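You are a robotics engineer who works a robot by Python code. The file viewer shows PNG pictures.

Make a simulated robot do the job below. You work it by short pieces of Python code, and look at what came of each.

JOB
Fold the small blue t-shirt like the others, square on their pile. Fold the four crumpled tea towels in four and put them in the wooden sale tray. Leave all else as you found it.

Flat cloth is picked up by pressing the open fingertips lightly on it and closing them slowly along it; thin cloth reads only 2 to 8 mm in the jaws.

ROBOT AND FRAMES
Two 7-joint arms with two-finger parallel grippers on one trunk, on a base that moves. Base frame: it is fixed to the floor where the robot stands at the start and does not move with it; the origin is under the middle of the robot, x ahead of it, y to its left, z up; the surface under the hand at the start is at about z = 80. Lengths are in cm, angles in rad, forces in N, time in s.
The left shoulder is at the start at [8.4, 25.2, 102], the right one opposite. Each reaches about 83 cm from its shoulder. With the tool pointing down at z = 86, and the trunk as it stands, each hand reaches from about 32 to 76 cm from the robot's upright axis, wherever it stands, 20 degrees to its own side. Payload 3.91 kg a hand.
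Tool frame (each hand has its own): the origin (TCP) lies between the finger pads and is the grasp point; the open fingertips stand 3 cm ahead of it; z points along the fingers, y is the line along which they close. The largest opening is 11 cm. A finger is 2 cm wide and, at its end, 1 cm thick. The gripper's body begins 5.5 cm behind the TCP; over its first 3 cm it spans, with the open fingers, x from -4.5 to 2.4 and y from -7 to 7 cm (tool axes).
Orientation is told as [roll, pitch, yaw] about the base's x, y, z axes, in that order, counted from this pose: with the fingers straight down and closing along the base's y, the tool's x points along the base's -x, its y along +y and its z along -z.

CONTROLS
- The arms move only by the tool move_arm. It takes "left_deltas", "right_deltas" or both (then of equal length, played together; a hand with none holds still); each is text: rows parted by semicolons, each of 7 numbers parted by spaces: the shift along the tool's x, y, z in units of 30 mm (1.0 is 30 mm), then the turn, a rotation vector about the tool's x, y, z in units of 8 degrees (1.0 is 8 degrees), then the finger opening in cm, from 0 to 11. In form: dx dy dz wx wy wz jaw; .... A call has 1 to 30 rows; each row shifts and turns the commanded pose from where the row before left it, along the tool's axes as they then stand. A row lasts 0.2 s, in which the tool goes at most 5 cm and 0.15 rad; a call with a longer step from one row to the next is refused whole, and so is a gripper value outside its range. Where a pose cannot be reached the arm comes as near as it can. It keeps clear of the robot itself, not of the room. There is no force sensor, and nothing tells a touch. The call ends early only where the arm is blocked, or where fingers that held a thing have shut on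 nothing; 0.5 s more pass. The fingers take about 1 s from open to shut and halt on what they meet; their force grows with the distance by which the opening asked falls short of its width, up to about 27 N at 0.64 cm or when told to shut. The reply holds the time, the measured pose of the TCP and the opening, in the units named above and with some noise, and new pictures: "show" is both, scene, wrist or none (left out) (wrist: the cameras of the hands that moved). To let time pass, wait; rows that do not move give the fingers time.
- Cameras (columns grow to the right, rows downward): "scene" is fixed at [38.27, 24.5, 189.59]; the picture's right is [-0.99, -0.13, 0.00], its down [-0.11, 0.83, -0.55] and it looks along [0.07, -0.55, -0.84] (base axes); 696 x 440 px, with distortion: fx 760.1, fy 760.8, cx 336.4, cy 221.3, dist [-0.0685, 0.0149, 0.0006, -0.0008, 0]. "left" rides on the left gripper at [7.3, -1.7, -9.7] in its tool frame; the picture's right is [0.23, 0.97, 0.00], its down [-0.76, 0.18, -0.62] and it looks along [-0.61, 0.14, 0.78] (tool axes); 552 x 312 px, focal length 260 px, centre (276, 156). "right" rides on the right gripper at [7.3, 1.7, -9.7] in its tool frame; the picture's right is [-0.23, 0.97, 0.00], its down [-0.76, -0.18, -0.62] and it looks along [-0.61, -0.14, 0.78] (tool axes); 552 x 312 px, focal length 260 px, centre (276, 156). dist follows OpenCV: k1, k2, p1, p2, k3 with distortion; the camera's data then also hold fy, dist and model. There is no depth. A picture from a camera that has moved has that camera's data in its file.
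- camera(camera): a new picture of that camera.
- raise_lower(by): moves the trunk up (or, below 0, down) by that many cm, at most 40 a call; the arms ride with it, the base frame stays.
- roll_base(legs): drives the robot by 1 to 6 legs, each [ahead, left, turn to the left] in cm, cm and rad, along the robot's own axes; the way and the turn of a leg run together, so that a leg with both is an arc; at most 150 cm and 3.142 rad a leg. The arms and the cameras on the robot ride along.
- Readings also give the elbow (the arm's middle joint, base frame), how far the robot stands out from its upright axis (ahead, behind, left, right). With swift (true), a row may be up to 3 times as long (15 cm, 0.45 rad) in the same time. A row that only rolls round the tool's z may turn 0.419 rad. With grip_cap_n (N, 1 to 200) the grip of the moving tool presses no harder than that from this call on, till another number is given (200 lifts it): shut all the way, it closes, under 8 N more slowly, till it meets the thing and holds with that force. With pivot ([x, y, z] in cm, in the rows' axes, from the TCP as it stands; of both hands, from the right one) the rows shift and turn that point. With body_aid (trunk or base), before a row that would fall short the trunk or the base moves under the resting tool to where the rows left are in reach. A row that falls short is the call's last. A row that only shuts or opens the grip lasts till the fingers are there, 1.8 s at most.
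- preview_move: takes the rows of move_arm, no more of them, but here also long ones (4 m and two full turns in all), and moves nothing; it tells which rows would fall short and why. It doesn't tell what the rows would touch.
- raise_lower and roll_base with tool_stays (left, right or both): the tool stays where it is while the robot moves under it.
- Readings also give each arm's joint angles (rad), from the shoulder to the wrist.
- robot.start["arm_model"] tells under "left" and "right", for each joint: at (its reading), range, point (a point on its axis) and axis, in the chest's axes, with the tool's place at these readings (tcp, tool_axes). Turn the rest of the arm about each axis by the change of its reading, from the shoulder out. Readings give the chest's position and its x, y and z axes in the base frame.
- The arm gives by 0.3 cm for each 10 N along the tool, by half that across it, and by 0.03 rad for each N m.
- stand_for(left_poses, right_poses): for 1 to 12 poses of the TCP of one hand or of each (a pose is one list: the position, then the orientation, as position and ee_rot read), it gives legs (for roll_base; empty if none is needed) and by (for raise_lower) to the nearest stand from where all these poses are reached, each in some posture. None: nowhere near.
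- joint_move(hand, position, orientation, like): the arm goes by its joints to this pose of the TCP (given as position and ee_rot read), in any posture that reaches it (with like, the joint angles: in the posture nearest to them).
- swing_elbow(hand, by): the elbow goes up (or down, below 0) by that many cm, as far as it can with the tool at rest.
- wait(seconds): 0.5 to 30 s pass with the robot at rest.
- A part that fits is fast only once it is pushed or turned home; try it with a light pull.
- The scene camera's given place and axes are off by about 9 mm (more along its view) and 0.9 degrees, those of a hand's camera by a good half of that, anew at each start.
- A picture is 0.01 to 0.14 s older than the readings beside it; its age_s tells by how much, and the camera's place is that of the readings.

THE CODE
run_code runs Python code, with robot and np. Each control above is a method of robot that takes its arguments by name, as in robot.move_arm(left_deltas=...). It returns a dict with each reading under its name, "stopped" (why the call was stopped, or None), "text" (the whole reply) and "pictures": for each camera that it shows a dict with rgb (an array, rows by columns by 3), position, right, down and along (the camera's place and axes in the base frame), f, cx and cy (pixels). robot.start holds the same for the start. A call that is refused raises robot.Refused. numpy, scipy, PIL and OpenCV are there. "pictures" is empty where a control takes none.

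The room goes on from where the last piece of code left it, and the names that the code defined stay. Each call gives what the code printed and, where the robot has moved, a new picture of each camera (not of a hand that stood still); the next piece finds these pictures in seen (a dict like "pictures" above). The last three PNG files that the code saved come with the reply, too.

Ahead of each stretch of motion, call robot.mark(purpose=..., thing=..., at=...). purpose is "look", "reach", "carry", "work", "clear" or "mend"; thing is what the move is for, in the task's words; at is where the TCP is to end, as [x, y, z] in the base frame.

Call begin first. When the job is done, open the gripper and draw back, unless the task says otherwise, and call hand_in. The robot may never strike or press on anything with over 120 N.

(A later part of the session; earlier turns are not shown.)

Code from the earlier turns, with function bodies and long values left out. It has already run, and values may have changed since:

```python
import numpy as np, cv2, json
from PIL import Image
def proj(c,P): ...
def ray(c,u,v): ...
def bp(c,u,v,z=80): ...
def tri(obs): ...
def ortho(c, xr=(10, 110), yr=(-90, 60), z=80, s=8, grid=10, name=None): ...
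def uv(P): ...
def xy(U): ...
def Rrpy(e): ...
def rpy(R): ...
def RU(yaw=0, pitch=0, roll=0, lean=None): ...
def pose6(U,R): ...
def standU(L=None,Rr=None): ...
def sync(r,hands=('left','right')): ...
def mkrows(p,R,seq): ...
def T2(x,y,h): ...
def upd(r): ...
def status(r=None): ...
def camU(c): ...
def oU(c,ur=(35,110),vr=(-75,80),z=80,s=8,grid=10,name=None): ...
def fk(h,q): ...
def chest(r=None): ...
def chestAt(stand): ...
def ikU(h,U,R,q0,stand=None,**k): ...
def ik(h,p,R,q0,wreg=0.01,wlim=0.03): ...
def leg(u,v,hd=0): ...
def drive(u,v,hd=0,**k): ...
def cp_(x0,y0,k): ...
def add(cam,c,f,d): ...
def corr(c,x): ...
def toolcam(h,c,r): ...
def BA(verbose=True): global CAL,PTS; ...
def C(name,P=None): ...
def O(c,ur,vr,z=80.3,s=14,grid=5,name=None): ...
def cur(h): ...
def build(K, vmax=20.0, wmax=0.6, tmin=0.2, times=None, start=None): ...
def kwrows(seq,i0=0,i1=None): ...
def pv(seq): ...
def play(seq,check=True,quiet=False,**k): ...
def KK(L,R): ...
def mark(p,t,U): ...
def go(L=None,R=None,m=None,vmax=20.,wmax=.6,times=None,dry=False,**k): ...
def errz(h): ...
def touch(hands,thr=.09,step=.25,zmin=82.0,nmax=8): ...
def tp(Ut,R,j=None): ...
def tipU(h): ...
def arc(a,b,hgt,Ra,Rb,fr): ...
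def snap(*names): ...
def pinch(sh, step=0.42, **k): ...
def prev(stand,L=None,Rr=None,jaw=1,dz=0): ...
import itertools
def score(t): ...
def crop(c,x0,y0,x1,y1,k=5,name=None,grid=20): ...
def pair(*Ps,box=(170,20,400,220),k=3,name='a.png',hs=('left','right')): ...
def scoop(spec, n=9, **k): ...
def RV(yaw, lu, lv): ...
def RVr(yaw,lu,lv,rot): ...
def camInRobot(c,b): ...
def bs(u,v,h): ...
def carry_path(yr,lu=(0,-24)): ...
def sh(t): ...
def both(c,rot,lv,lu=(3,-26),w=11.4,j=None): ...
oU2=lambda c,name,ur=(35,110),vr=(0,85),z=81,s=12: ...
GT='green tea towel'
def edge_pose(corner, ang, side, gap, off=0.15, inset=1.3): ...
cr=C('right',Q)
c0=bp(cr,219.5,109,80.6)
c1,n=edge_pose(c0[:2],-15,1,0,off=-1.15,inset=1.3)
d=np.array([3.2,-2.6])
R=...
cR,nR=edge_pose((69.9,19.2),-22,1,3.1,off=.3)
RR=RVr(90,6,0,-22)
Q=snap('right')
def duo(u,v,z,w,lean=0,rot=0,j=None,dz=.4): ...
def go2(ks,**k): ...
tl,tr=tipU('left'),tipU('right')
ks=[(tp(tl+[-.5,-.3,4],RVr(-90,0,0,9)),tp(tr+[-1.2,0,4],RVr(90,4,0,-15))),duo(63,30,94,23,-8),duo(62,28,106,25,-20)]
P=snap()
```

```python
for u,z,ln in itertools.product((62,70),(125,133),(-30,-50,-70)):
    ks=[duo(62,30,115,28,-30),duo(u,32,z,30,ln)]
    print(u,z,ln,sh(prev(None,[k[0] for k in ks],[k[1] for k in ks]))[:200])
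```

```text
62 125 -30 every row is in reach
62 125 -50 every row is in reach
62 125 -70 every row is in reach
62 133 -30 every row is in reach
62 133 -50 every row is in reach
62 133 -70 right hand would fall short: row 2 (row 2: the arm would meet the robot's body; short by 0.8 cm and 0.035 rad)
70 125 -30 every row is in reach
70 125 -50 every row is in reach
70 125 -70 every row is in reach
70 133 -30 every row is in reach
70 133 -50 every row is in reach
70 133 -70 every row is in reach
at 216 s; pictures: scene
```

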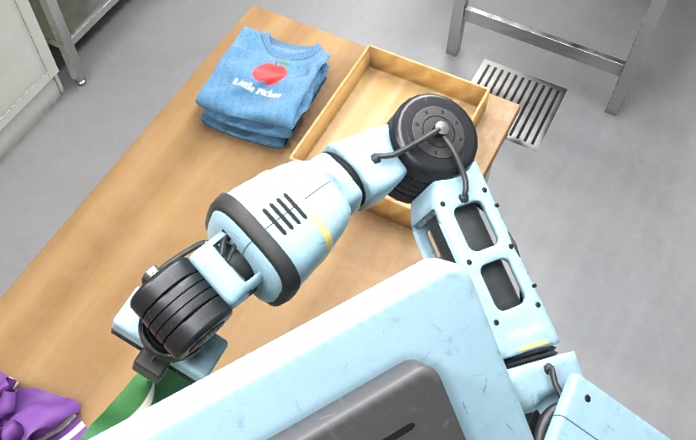

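```python
r=go2([duo(62,30,118,26,-26),duo(62,32.5,131,27,-30)],vmax=16,m=('carry',GT))
PB=snap('left','right')
mark('carry',GT,[56,-10,133]);drive(7,-9,0)
P=snap()
pair(PB,P,box=(0,0,552,240),k=1.6,name='b.png')
```

```text
rows 8
t 218.0 stopped None base [12.9 33.4] -0.0 chest [28.16, 24.87, 114.63] bow 26.7
  left [ 60.49  45.91 133.58] ypr [-89.9   0.2  29.8] open 0.22 err [-0.01 -0.09 -0.02] 0.3 q [ 2.84  0.48 -1.5   1.56  1.82 -1.78 -0.47] elb [ 41.  71. 136.]
  right [ 60.52  18.99 133.99] ypr [ 90.1   0.2 -30.1] open 0.28 err [ 0.02 -0.01 -0.01] 0.2 q [ 2.82  0.52 -1.46  1.56  1.8  -1.81 -0.49] elb [ 41.  -6. 135.]
t 222.7 stopped None base [ 7.1 -9. ] 0.2 chest [7.81, -12.67, 114.64] bow 26.7
  left [ 54.71   3.78 133.56] ypr [-89.7   0.2  29.9] open 0.22 err [0. 0. 0.] 0.0 q [ 2.84  0.48 -1.5   1.56  1.82 -1.78 -0.47] elb [ 35.  29. 136.]
  right [ 54.84 -23.18 133.98] ypr [ 90.3   0.2 -30.2] open 0.28 err [0. 0. 0.] 0.0 q [ 2.82  0.52 -1.46  1.57  1.8  -1.81 -0.49] elb [ 35. -48. 135.]
at 223 s; pictures: scene, right, left, b.png
```

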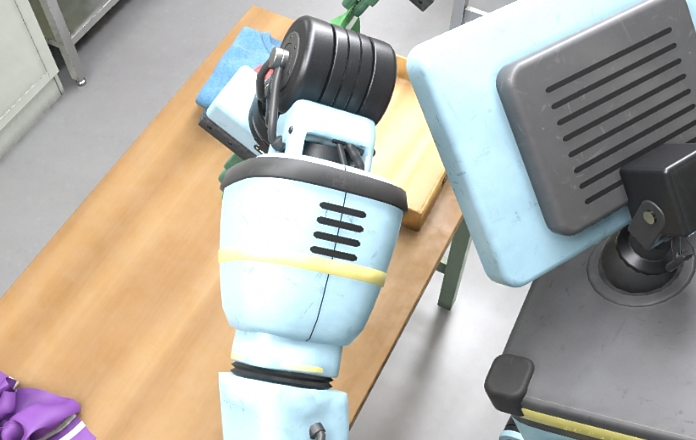

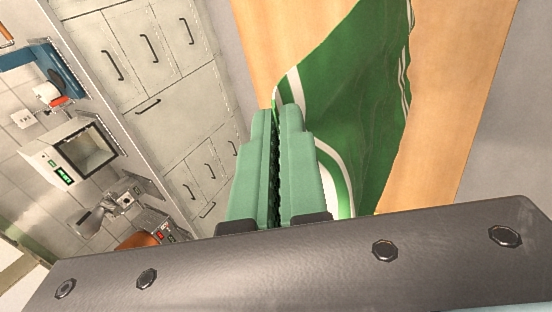

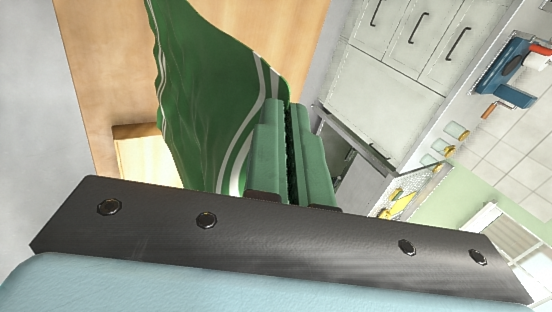

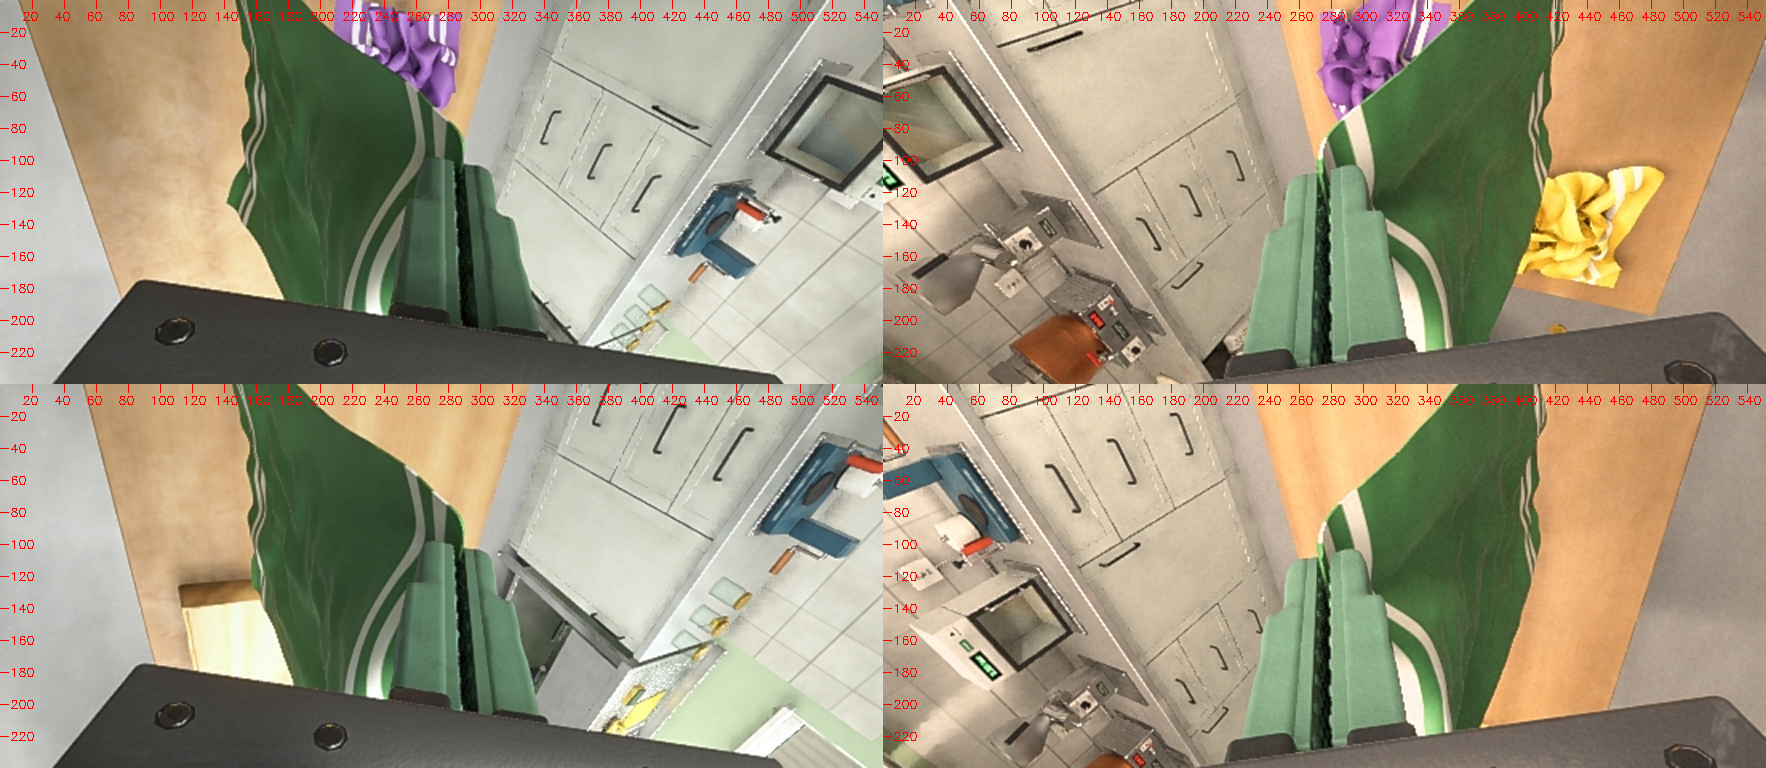

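```python
r=go2([duo(59.5,-9.5,126,27.5,-25),duo(67,-9.5,116,28,-15)],vmax=10,m=('work',GT))
P=snap()
a=[O(C(n,P),(40,80),(-36,16),80.2,16,grid=2) for n in('left','right')]
Image.fromarray(np.hstack(a)).save('a.png')
```

```text
rows 10
t 225.9 stopped None base [ 7.2 -9. ] 0.2 chest [7.84, -12.68, 114.65] bow 26.7
  left [ 66.22   4.53 118.86] ypr [-90.1  -0.1  14.9] open 0.22 err [ 0.    0.03 -0.04] 0.2 q [ 2.53  0.41 -1.63  1.31  1.77 -1.66 -0.68] elb [ 41.  27. 129.]
  right [ 66.25 -23.43 119.26] ypr [ 89.9   0.  -15.1] open 0.28 err [ 0.03  0.07 -0.04] 0.2 q [ 2.5   0.43 -1.57  1.32  1.73 -1.7  -0.67] elb [ 42. -45. 128.]
at 226 s; pictures: scene, right, left, a.png
```

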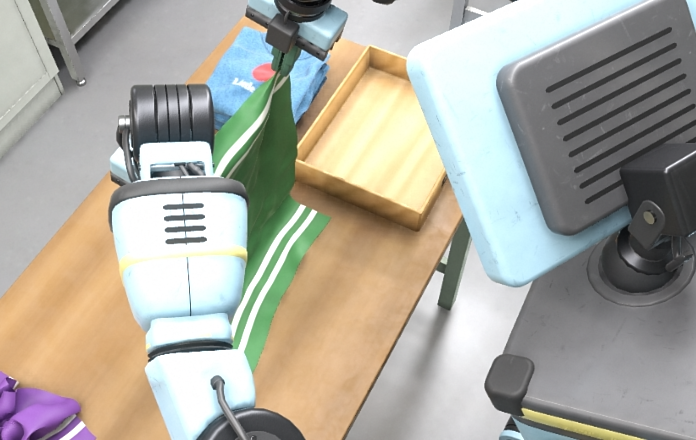

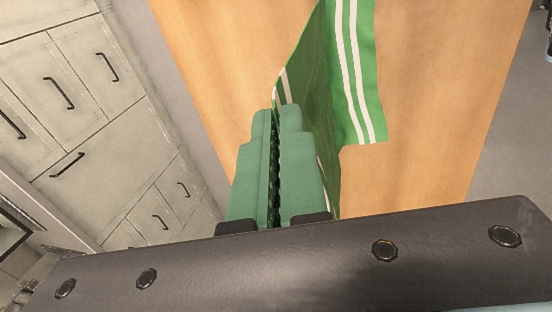

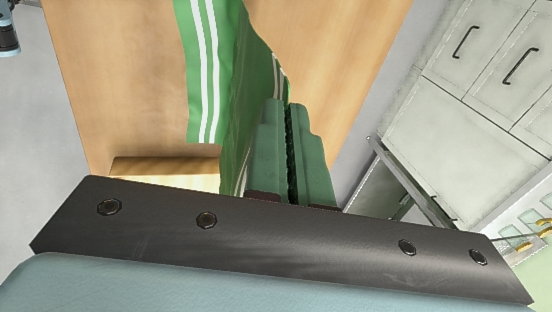

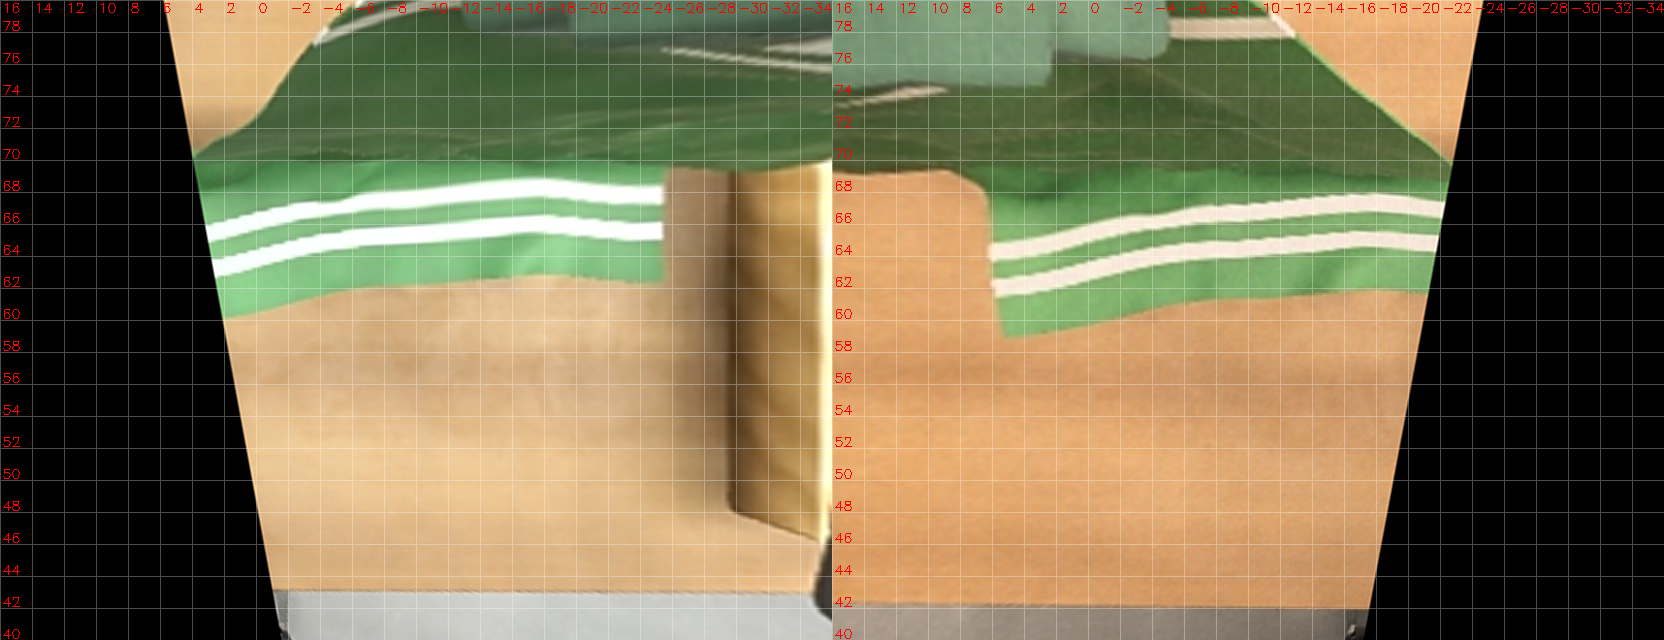

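```python
r=go2([duo(71,-8.5,112.5,28.5,-15)],vmax=10,m=('work',GT))
mark('work',GT,[81,5,115]);drive(17.5,-9,0)
P=snap()
a=[O(C(n,P),(50,90),(-36,16),80.2,11,grid=2) for n in('left','right','scene')]
Image.fromarray(np.hstack(a)).save('a.png')
```

```text
rows 3
t 227.5 stopped None base [ 7.2 -9. ] 0.2 chest [7.82, -12.69, 114.71] bow 26.6
  left [ 70.23   5.77 115.32] ypr [-90.1  -0.1  15. ] open 0.2 err [ 0.01  0.02 -0.08] 0.2 q [ 2.45  0.38 -1.65  1.18  1.71 -1.6  -0.78] elb [ 43.  26. 126.]
  right [ 70.27 -22.71 115.78] ypr [ 89.9  -0.1 -15. ] open 0.28 err [ 0.05  0.04 -0.02] 0.1 q [ 2.44  0.36 -1.62  1.17  1.69 -1.62 -0.75] elb [ 44. -43. 126.]
t 229.3 stopped None base [17.  -9.2] -0.0 chest [17.24, -16.23, 114.73] bow 26.6
  left [ 80.31   5.69 115.36] ypr [-90.2  -0.1  15. ] open 0.2 err [0. 0. 0.] 0.0 q [ 2.45  0.38 -1.65  1.18  1.71 -1.6  -0.77] elb [ 53.  26. 126.]
  right [ 80.26 -22.8  115.81] ypr [ 89.7  -0.1 -15.1] open 0.28 err [0. 0. 0.] 0.0 q [ 2.44  0.36 -1.62  1.17  1.69 -1.62 -0.75] elb [ 53. -43. 126.]
at 230 s; pictures: scene, right, left, a.png
```

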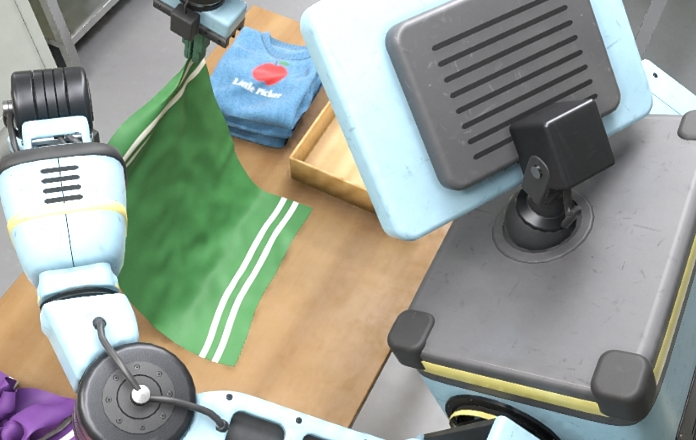

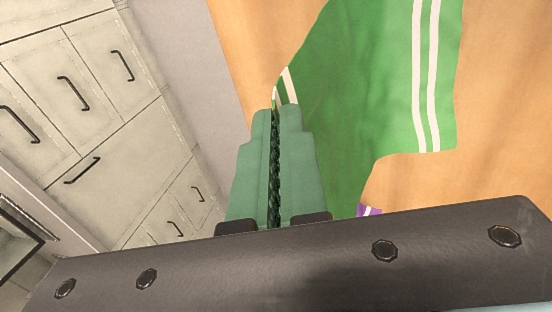

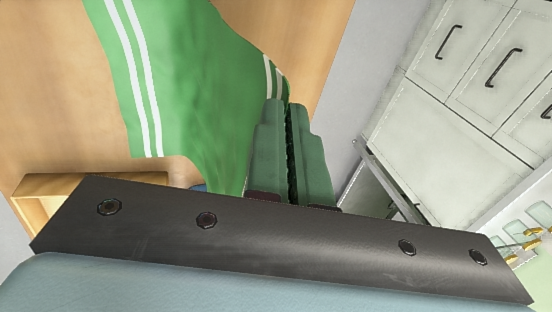

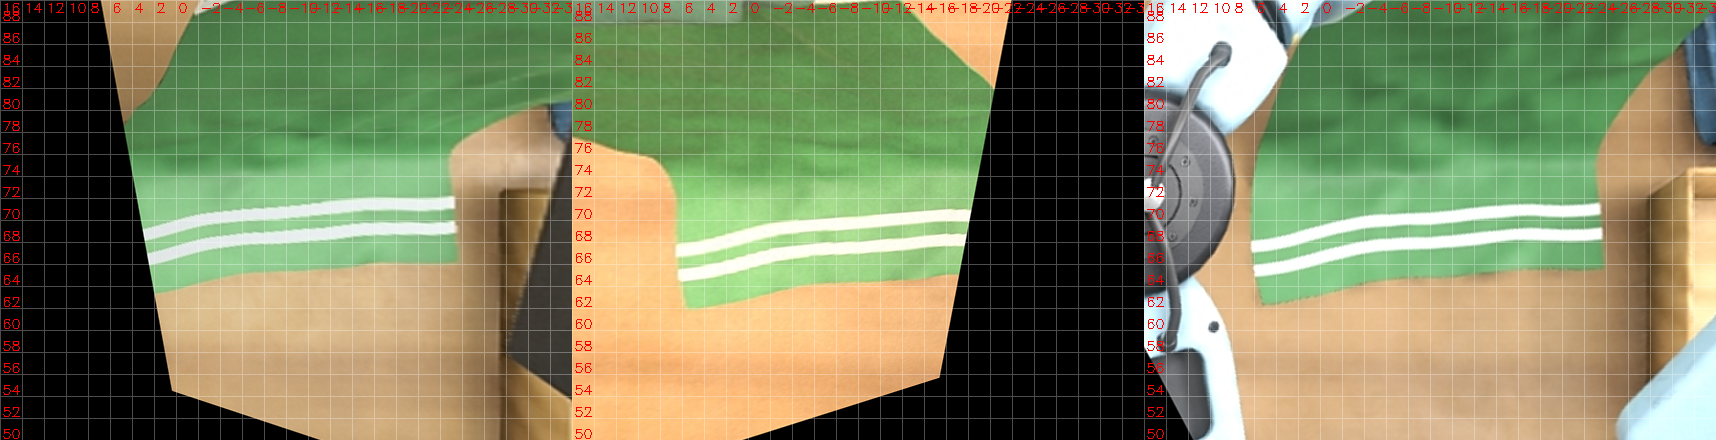

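```python
import time
status()
```

```text
t 229.3 stopped None base [17.  -9.2] -0.0 chest [17.24, -16.23, 114.73] bow 26.6
  left [ 80.31   5.69 115.36] ypr [-90.2  -0.1  15. ] open 0.2 err [0. 0. 0.] 0.0 q [ 2.45  0.38 -1.65  1.18  1.71 -1.6  -0.77] elb [ 53.  26. 126.]
  right [ 80.26 -22.8  115.81] ypr [ 89.7  -0.1 -15.1] open 0.28 err [0. 0. 0.] 0.0 q [ 2.44  0.36 -1.62  1.17  1.69 -1.62 -0.75] elb [ 53. -43. 126.]
at 230 s; pictures: none, as the robot has not moved
```

```python
P=snap()
from PIL import Image
def sv(P,names=('scene','left','right'),k=1.5,name='all.png'):
    ims=[Image.fromarray(P[n]['rgb']) for n in names]
    W=max(i.width for i in ims)
    for n,i in zip(names,ims):
        i.resize((int(i.width*k),int(i.height*k)),Image.LANCZOS).save(n+'_v.png')
sv(P,k=1.8)
```

```text
at 230 s; pictures: scene_v.png, left_v.png, right_v.png
```

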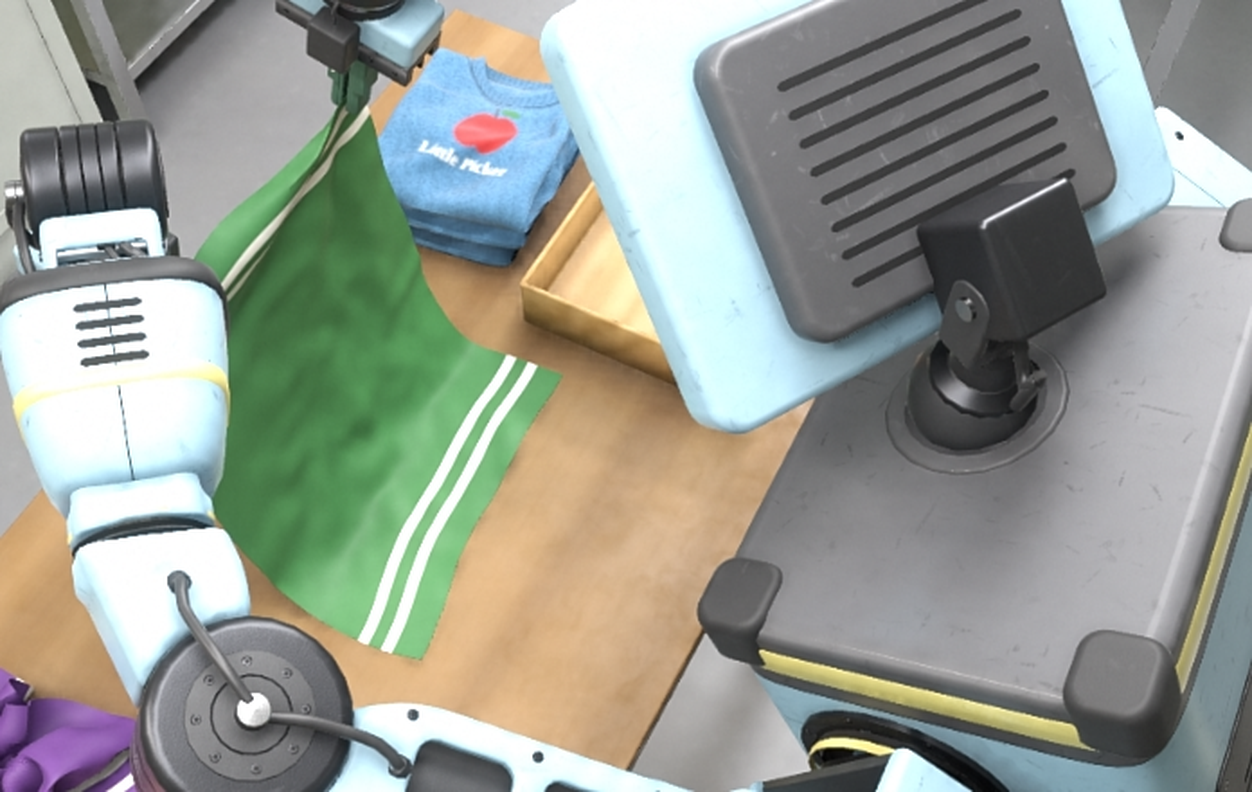

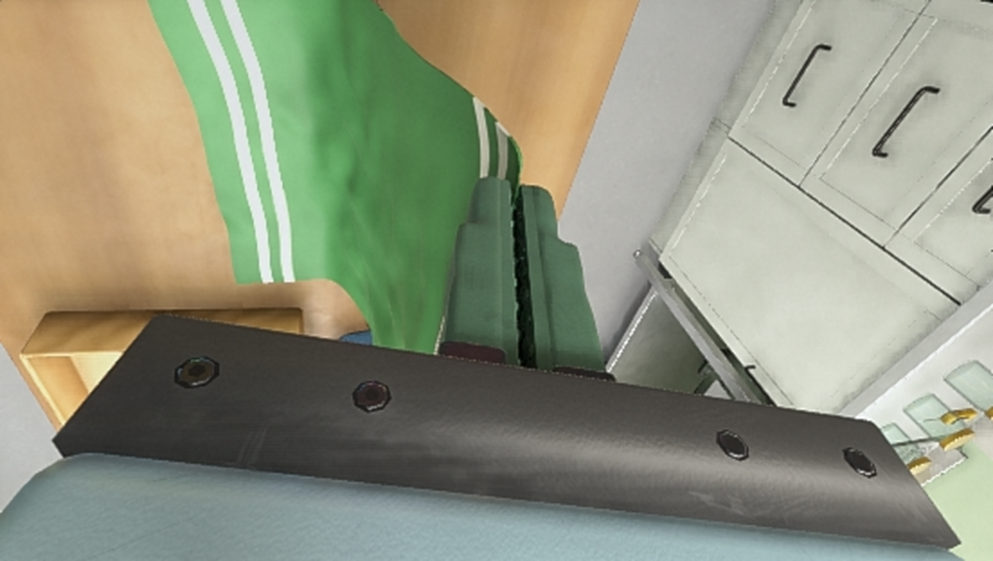

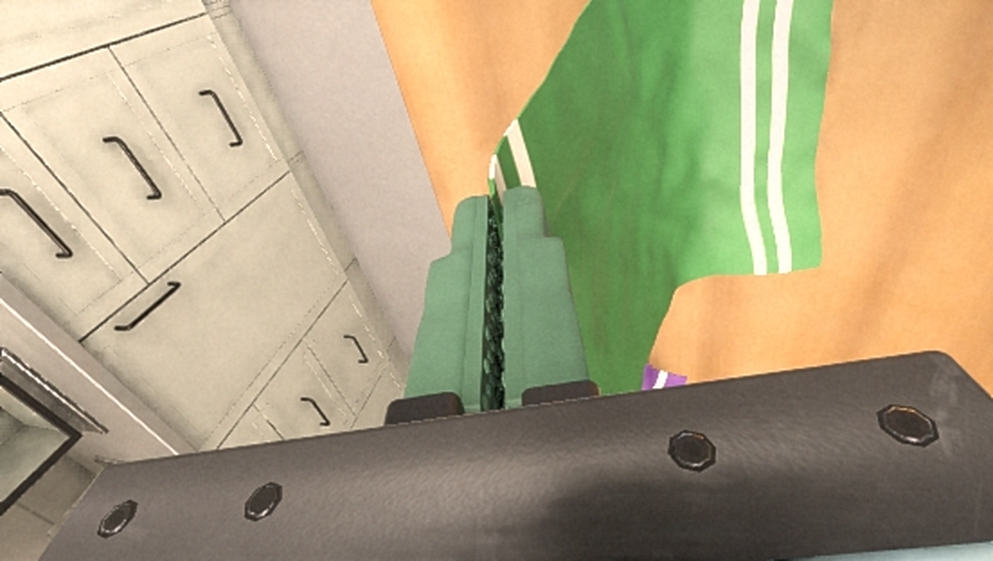

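```python
a=O(C('scene',P),(45,100),(-35,20),80.3,14,5,'o_s.png')
b=O(C('left',P),(45,100),(-35,20),80.3,14,5,'o_l.png')
c=O(C('right',P),(45,100),(-35,20),80.3,14,5,'o_r.png')
print(tipU('left'),tipU('right'))
```

```text
[ 81.09183539   5.67829109 112.46238414] [ 81.04401085 -22.80020814 112.91394401]
at 230 s; pictures: o_s.png, o_l.png, o_r.png
```

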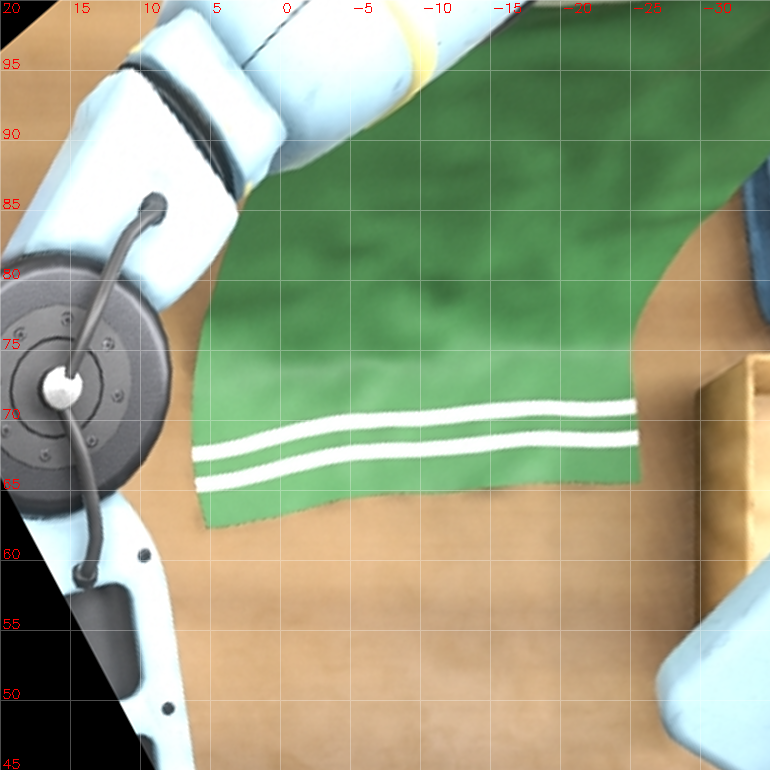

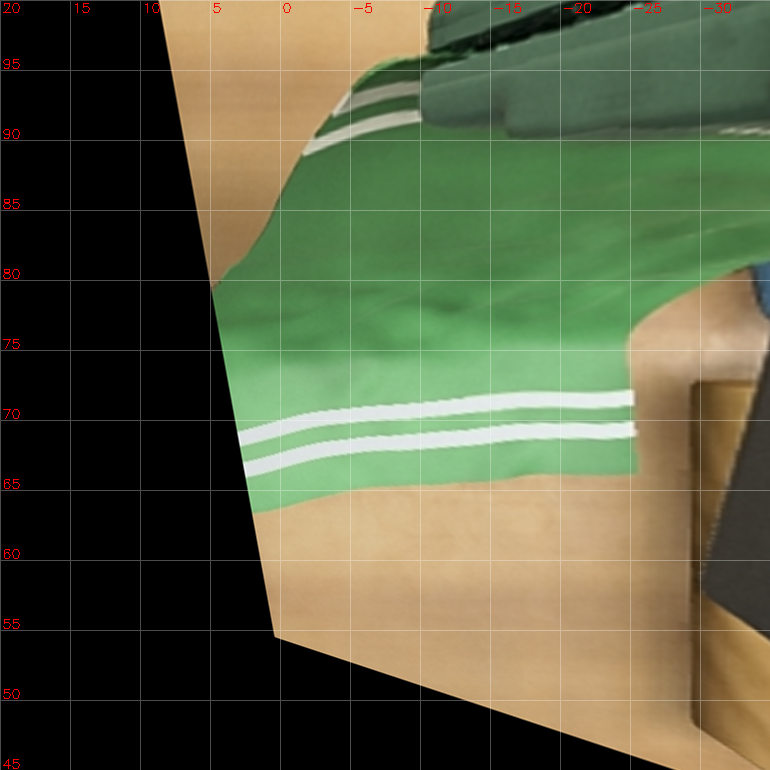

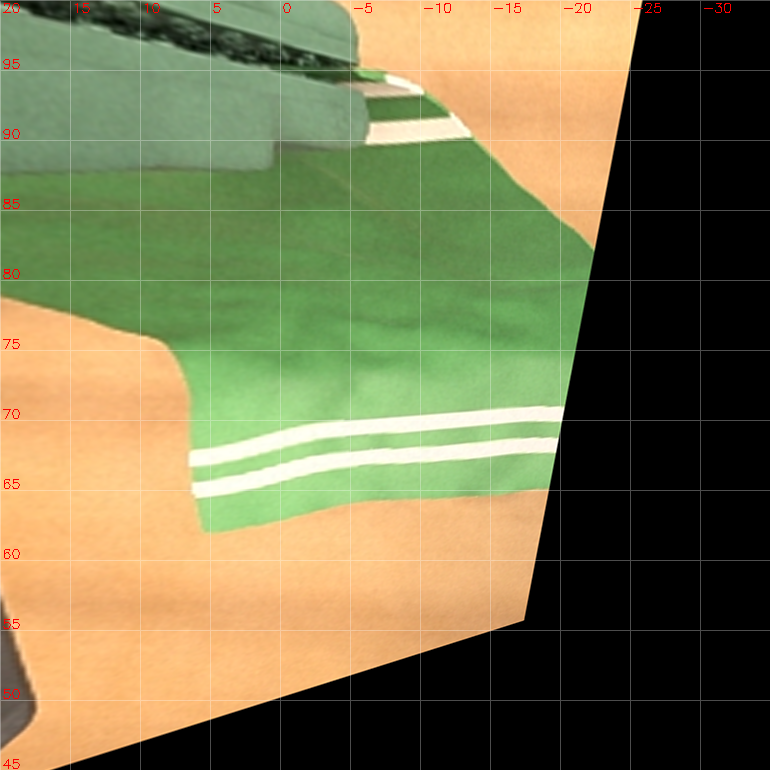

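```python
ks=[duo(85.0,-8.5,107.3,28.5,-12,1.5),duo(89.0,-8.4,100.6,28.5,-12,3.5)]
go2(ks,dry=True)
ks2=[duo(80,-8.9,98.5,28.5,-22,4.5),duo(72,-9.5,92.5,28.5,-32,5.5),duo(66.2,-9.9,83,28.6,-38,6.6)]
go2(ks+ks2,dry=True)
```

```text
4 every row is in reach
13 every row is in reach
at 230 s; pictures: scene
```

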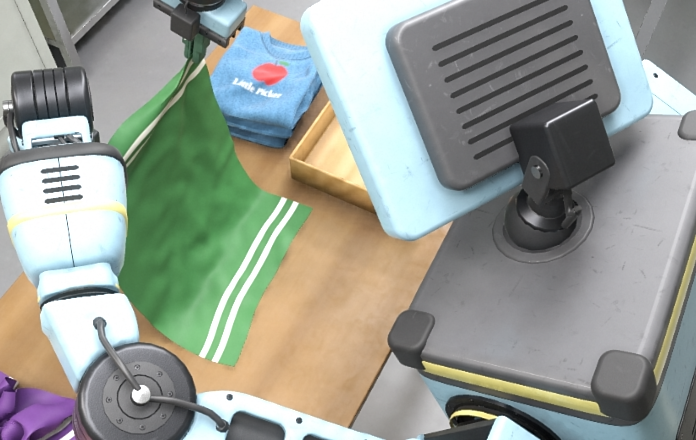

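```python
go2(ks,m=('work',GT),vmax=11)
P=snap()
def maps(P,ur,vr,z=80.4,s=12,names=('scene','left','right')):
    for n in names: O(C(n,P),ur,vr,z,s,5,'o_'+n+'.png')
sv(P,k=1.6)
```

```text
rows 7
t 232.2 stopped None base [17.  -9.2] -0.0 chest [17.29, -16.24, 114.7] bow 26.7
  left [ 87.56   5.8  103.5 ] ypr [-86.5   0.1  12. ] open 0.2 err [ 0.06  0.01 -0.03] 0.1 q [ 2.23  0.2  -1.72  0.78  1.65 -1.46 -0.93] elb [ 56.  20. 120.]
  right [ 89.29 -22.7  103.87] ypr [ 93.5   0.2 -11.9] open 0.28 err [ 0.04 -0.04 -0.06] 0.2 q [ 2.19  0.08 -1.63  0.55  1.61 -1.49 -1.16] elb [ 57. -34. 119.]
at 232 s; pictures: scene, right, left, scene_v.png, left_v.png, right_v.png
```

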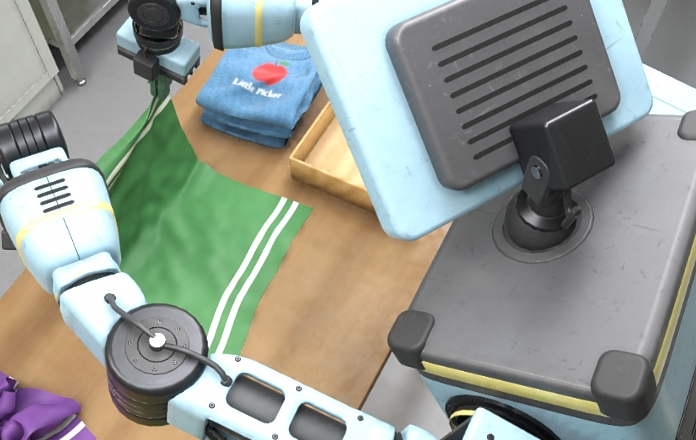

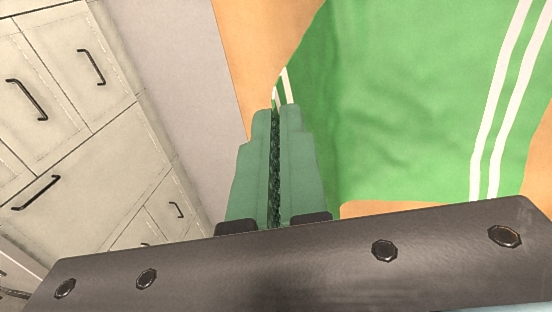

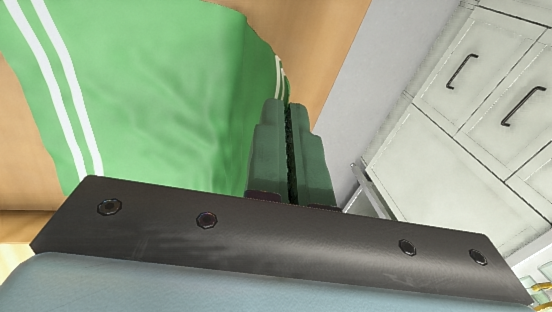

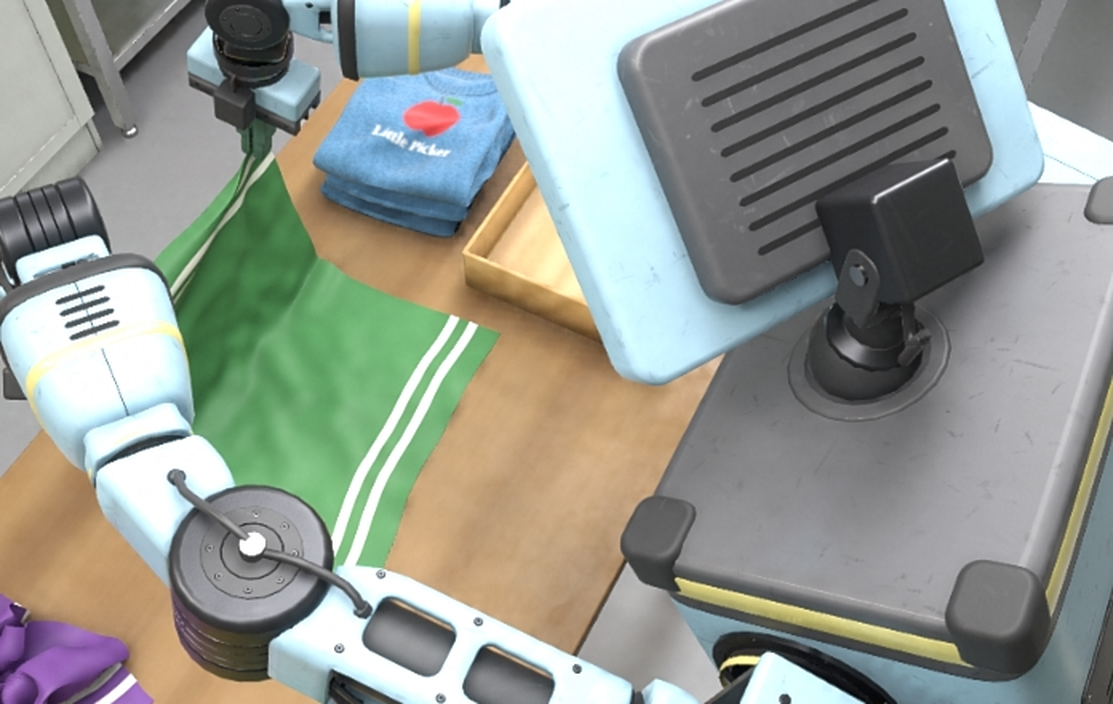

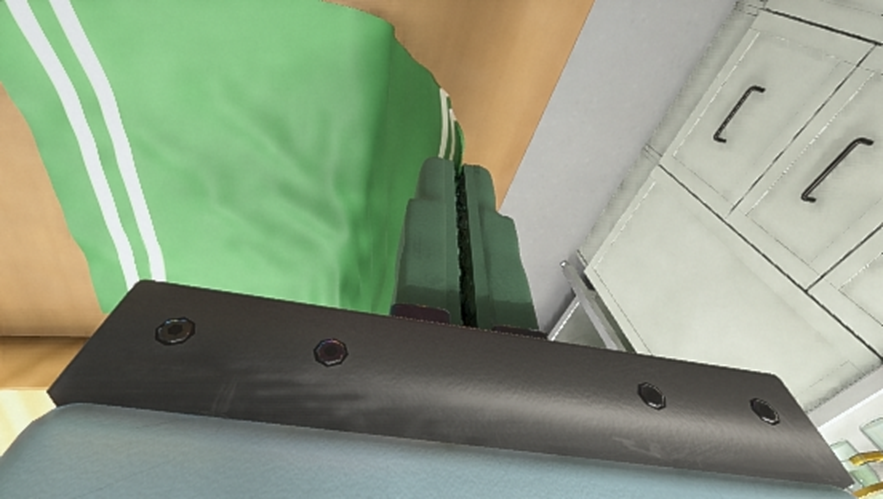

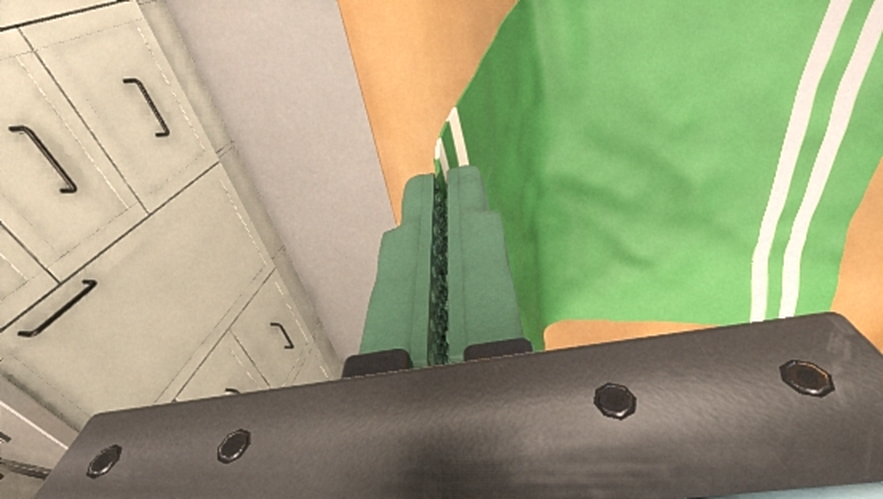

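```python
maps(P,(55,100),(-35,15),80.4,14)
```

```text
at 232 s; pictures: o_scene.png, o_left.png, o_right.png
```

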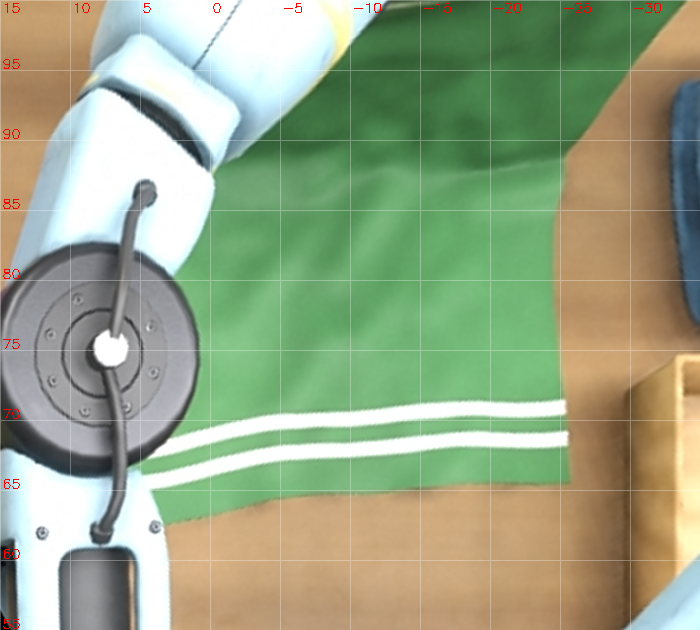

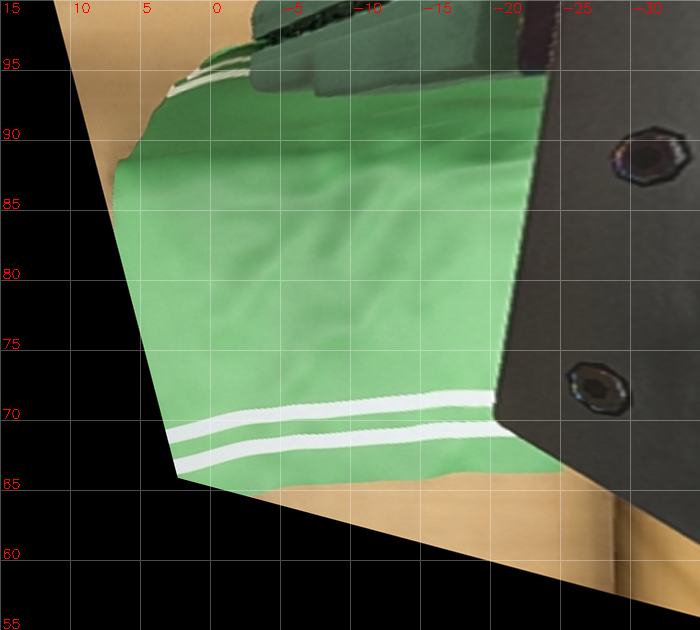

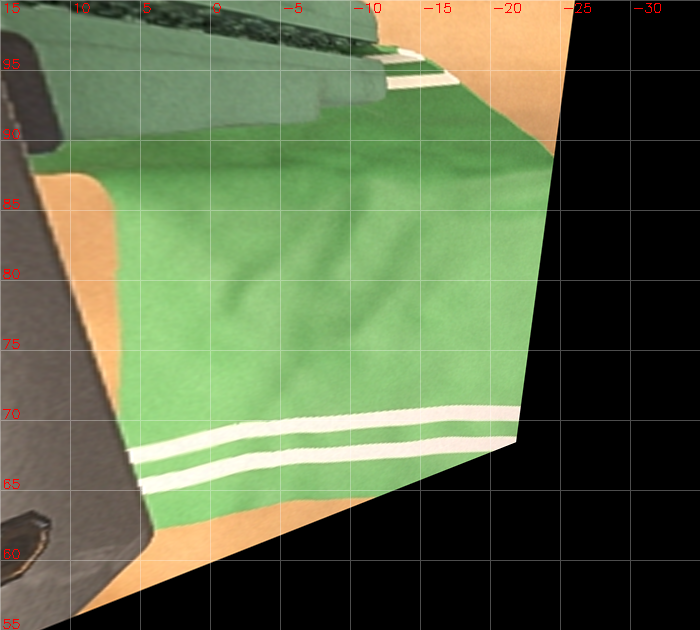

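```python
ks2=[duo(82,-8.8,99.6,28.5,-18,4.2),duo(75,-9.2,96,28.5,-25,5),duo(69.6,-9.6,89.8,28.5,-31,5.8),duo(67.6,-9.7,85.6,28.5,-34,6.2)]
go2(ks2,m=('work',GT),vmax=[13,15,13,8])
P=snap()
sv(P,k=1.8)
```

```text
rows 13
t 235.6 stopped None base [17.  -9.2] -0.0 chest [17.31, -16.23, 114.78] bow 26.6
  left [64.39  4.29 88.07] ypr [-83.8   0.1  34.1] open 0.2 err [-0.    0.   -0.02] 0.1 q [ 2.11  0.57 -2.    2.2   0.79 -1.38  0.35] elb [ 53.  32. 115.]
  right [ 67.54 -24.02  88.55] ypr [ 96.2   0.1 -33.8] open 0.28 err [0.07 0.03 0.06] 0.2 q [ 2.05  0.72 -1.91  2.15  0.78 -1.22 -0.02] elb [ 51. -54. 113.]
at 236 s; pictures: scene, right, left, scene_v.png, left_v.png, right_v.png
```

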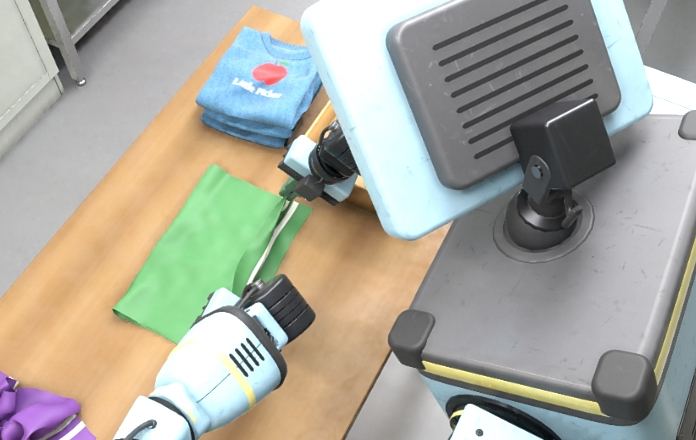

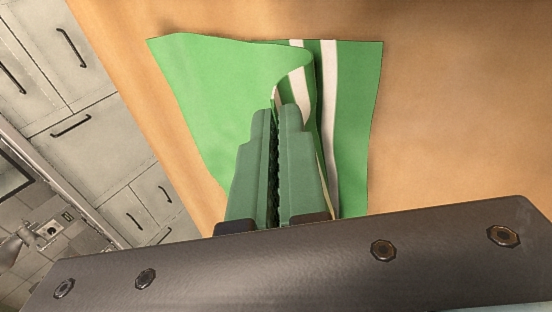

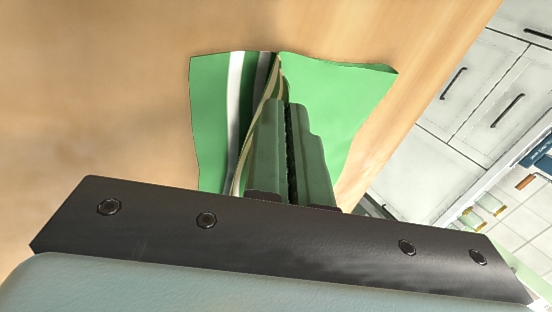

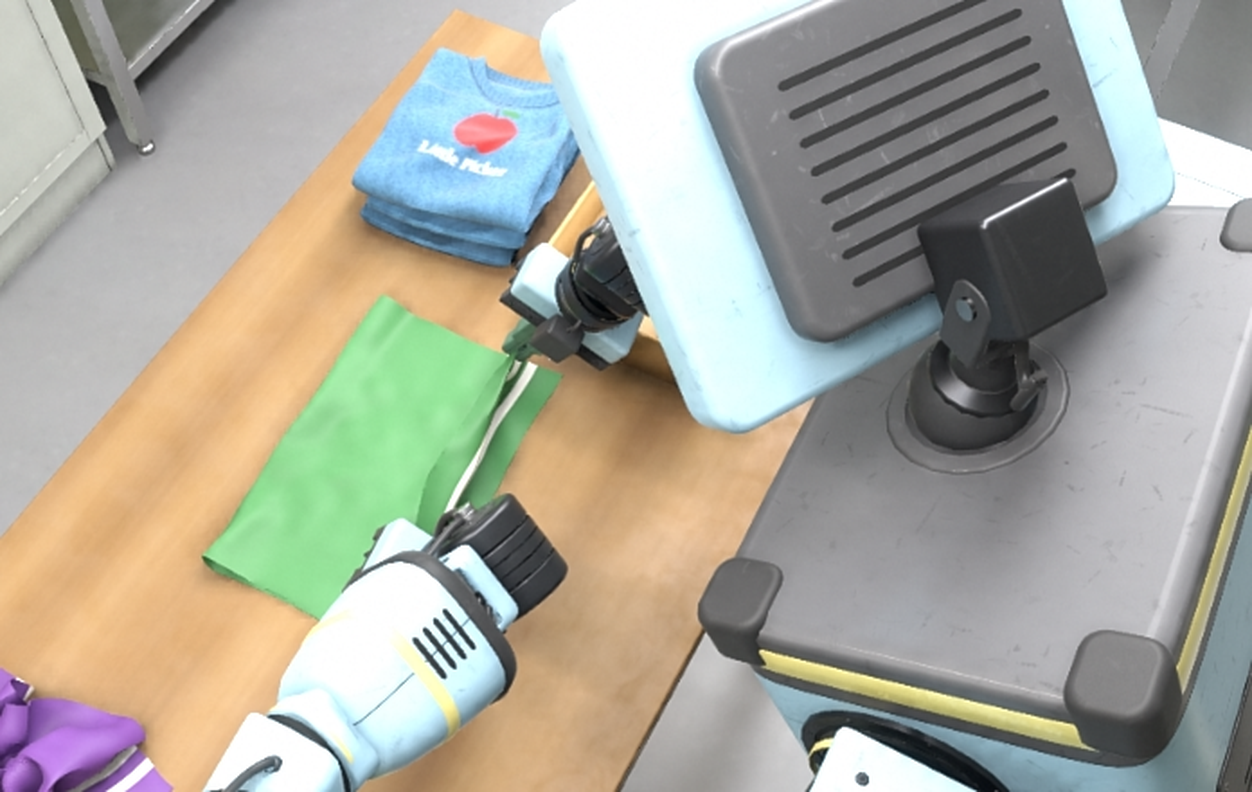

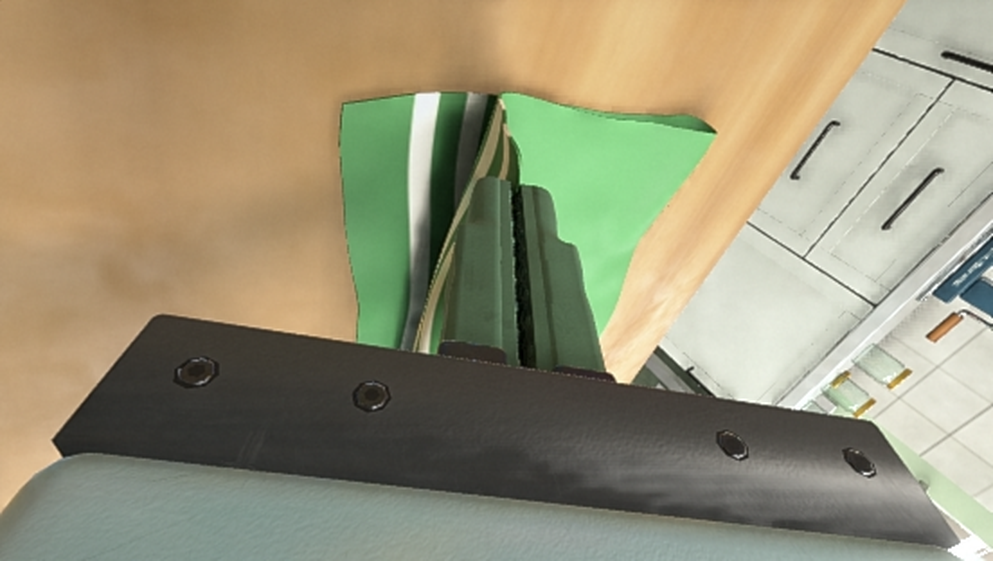

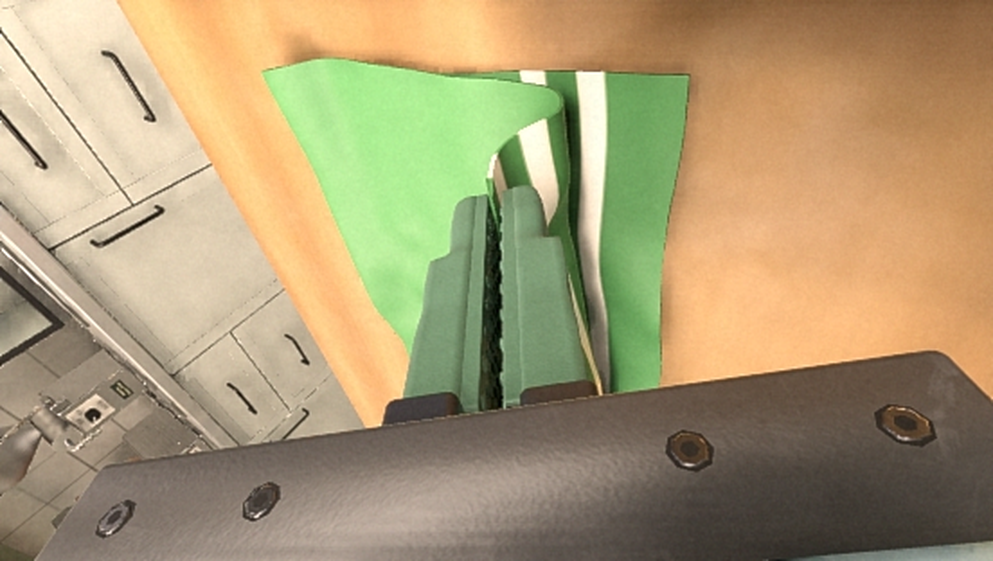

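```python
maps(P,(55,100),(-35,15),80.5,14); print(tipU('left'),tipU('right'))
```

```text
[66.06100918  4.46665124 85.6       ] [ 69.13899082 -23.86665124  86.        ]
at 236 s; pictures: o_scene.png, o_left.png, o_right.png
```

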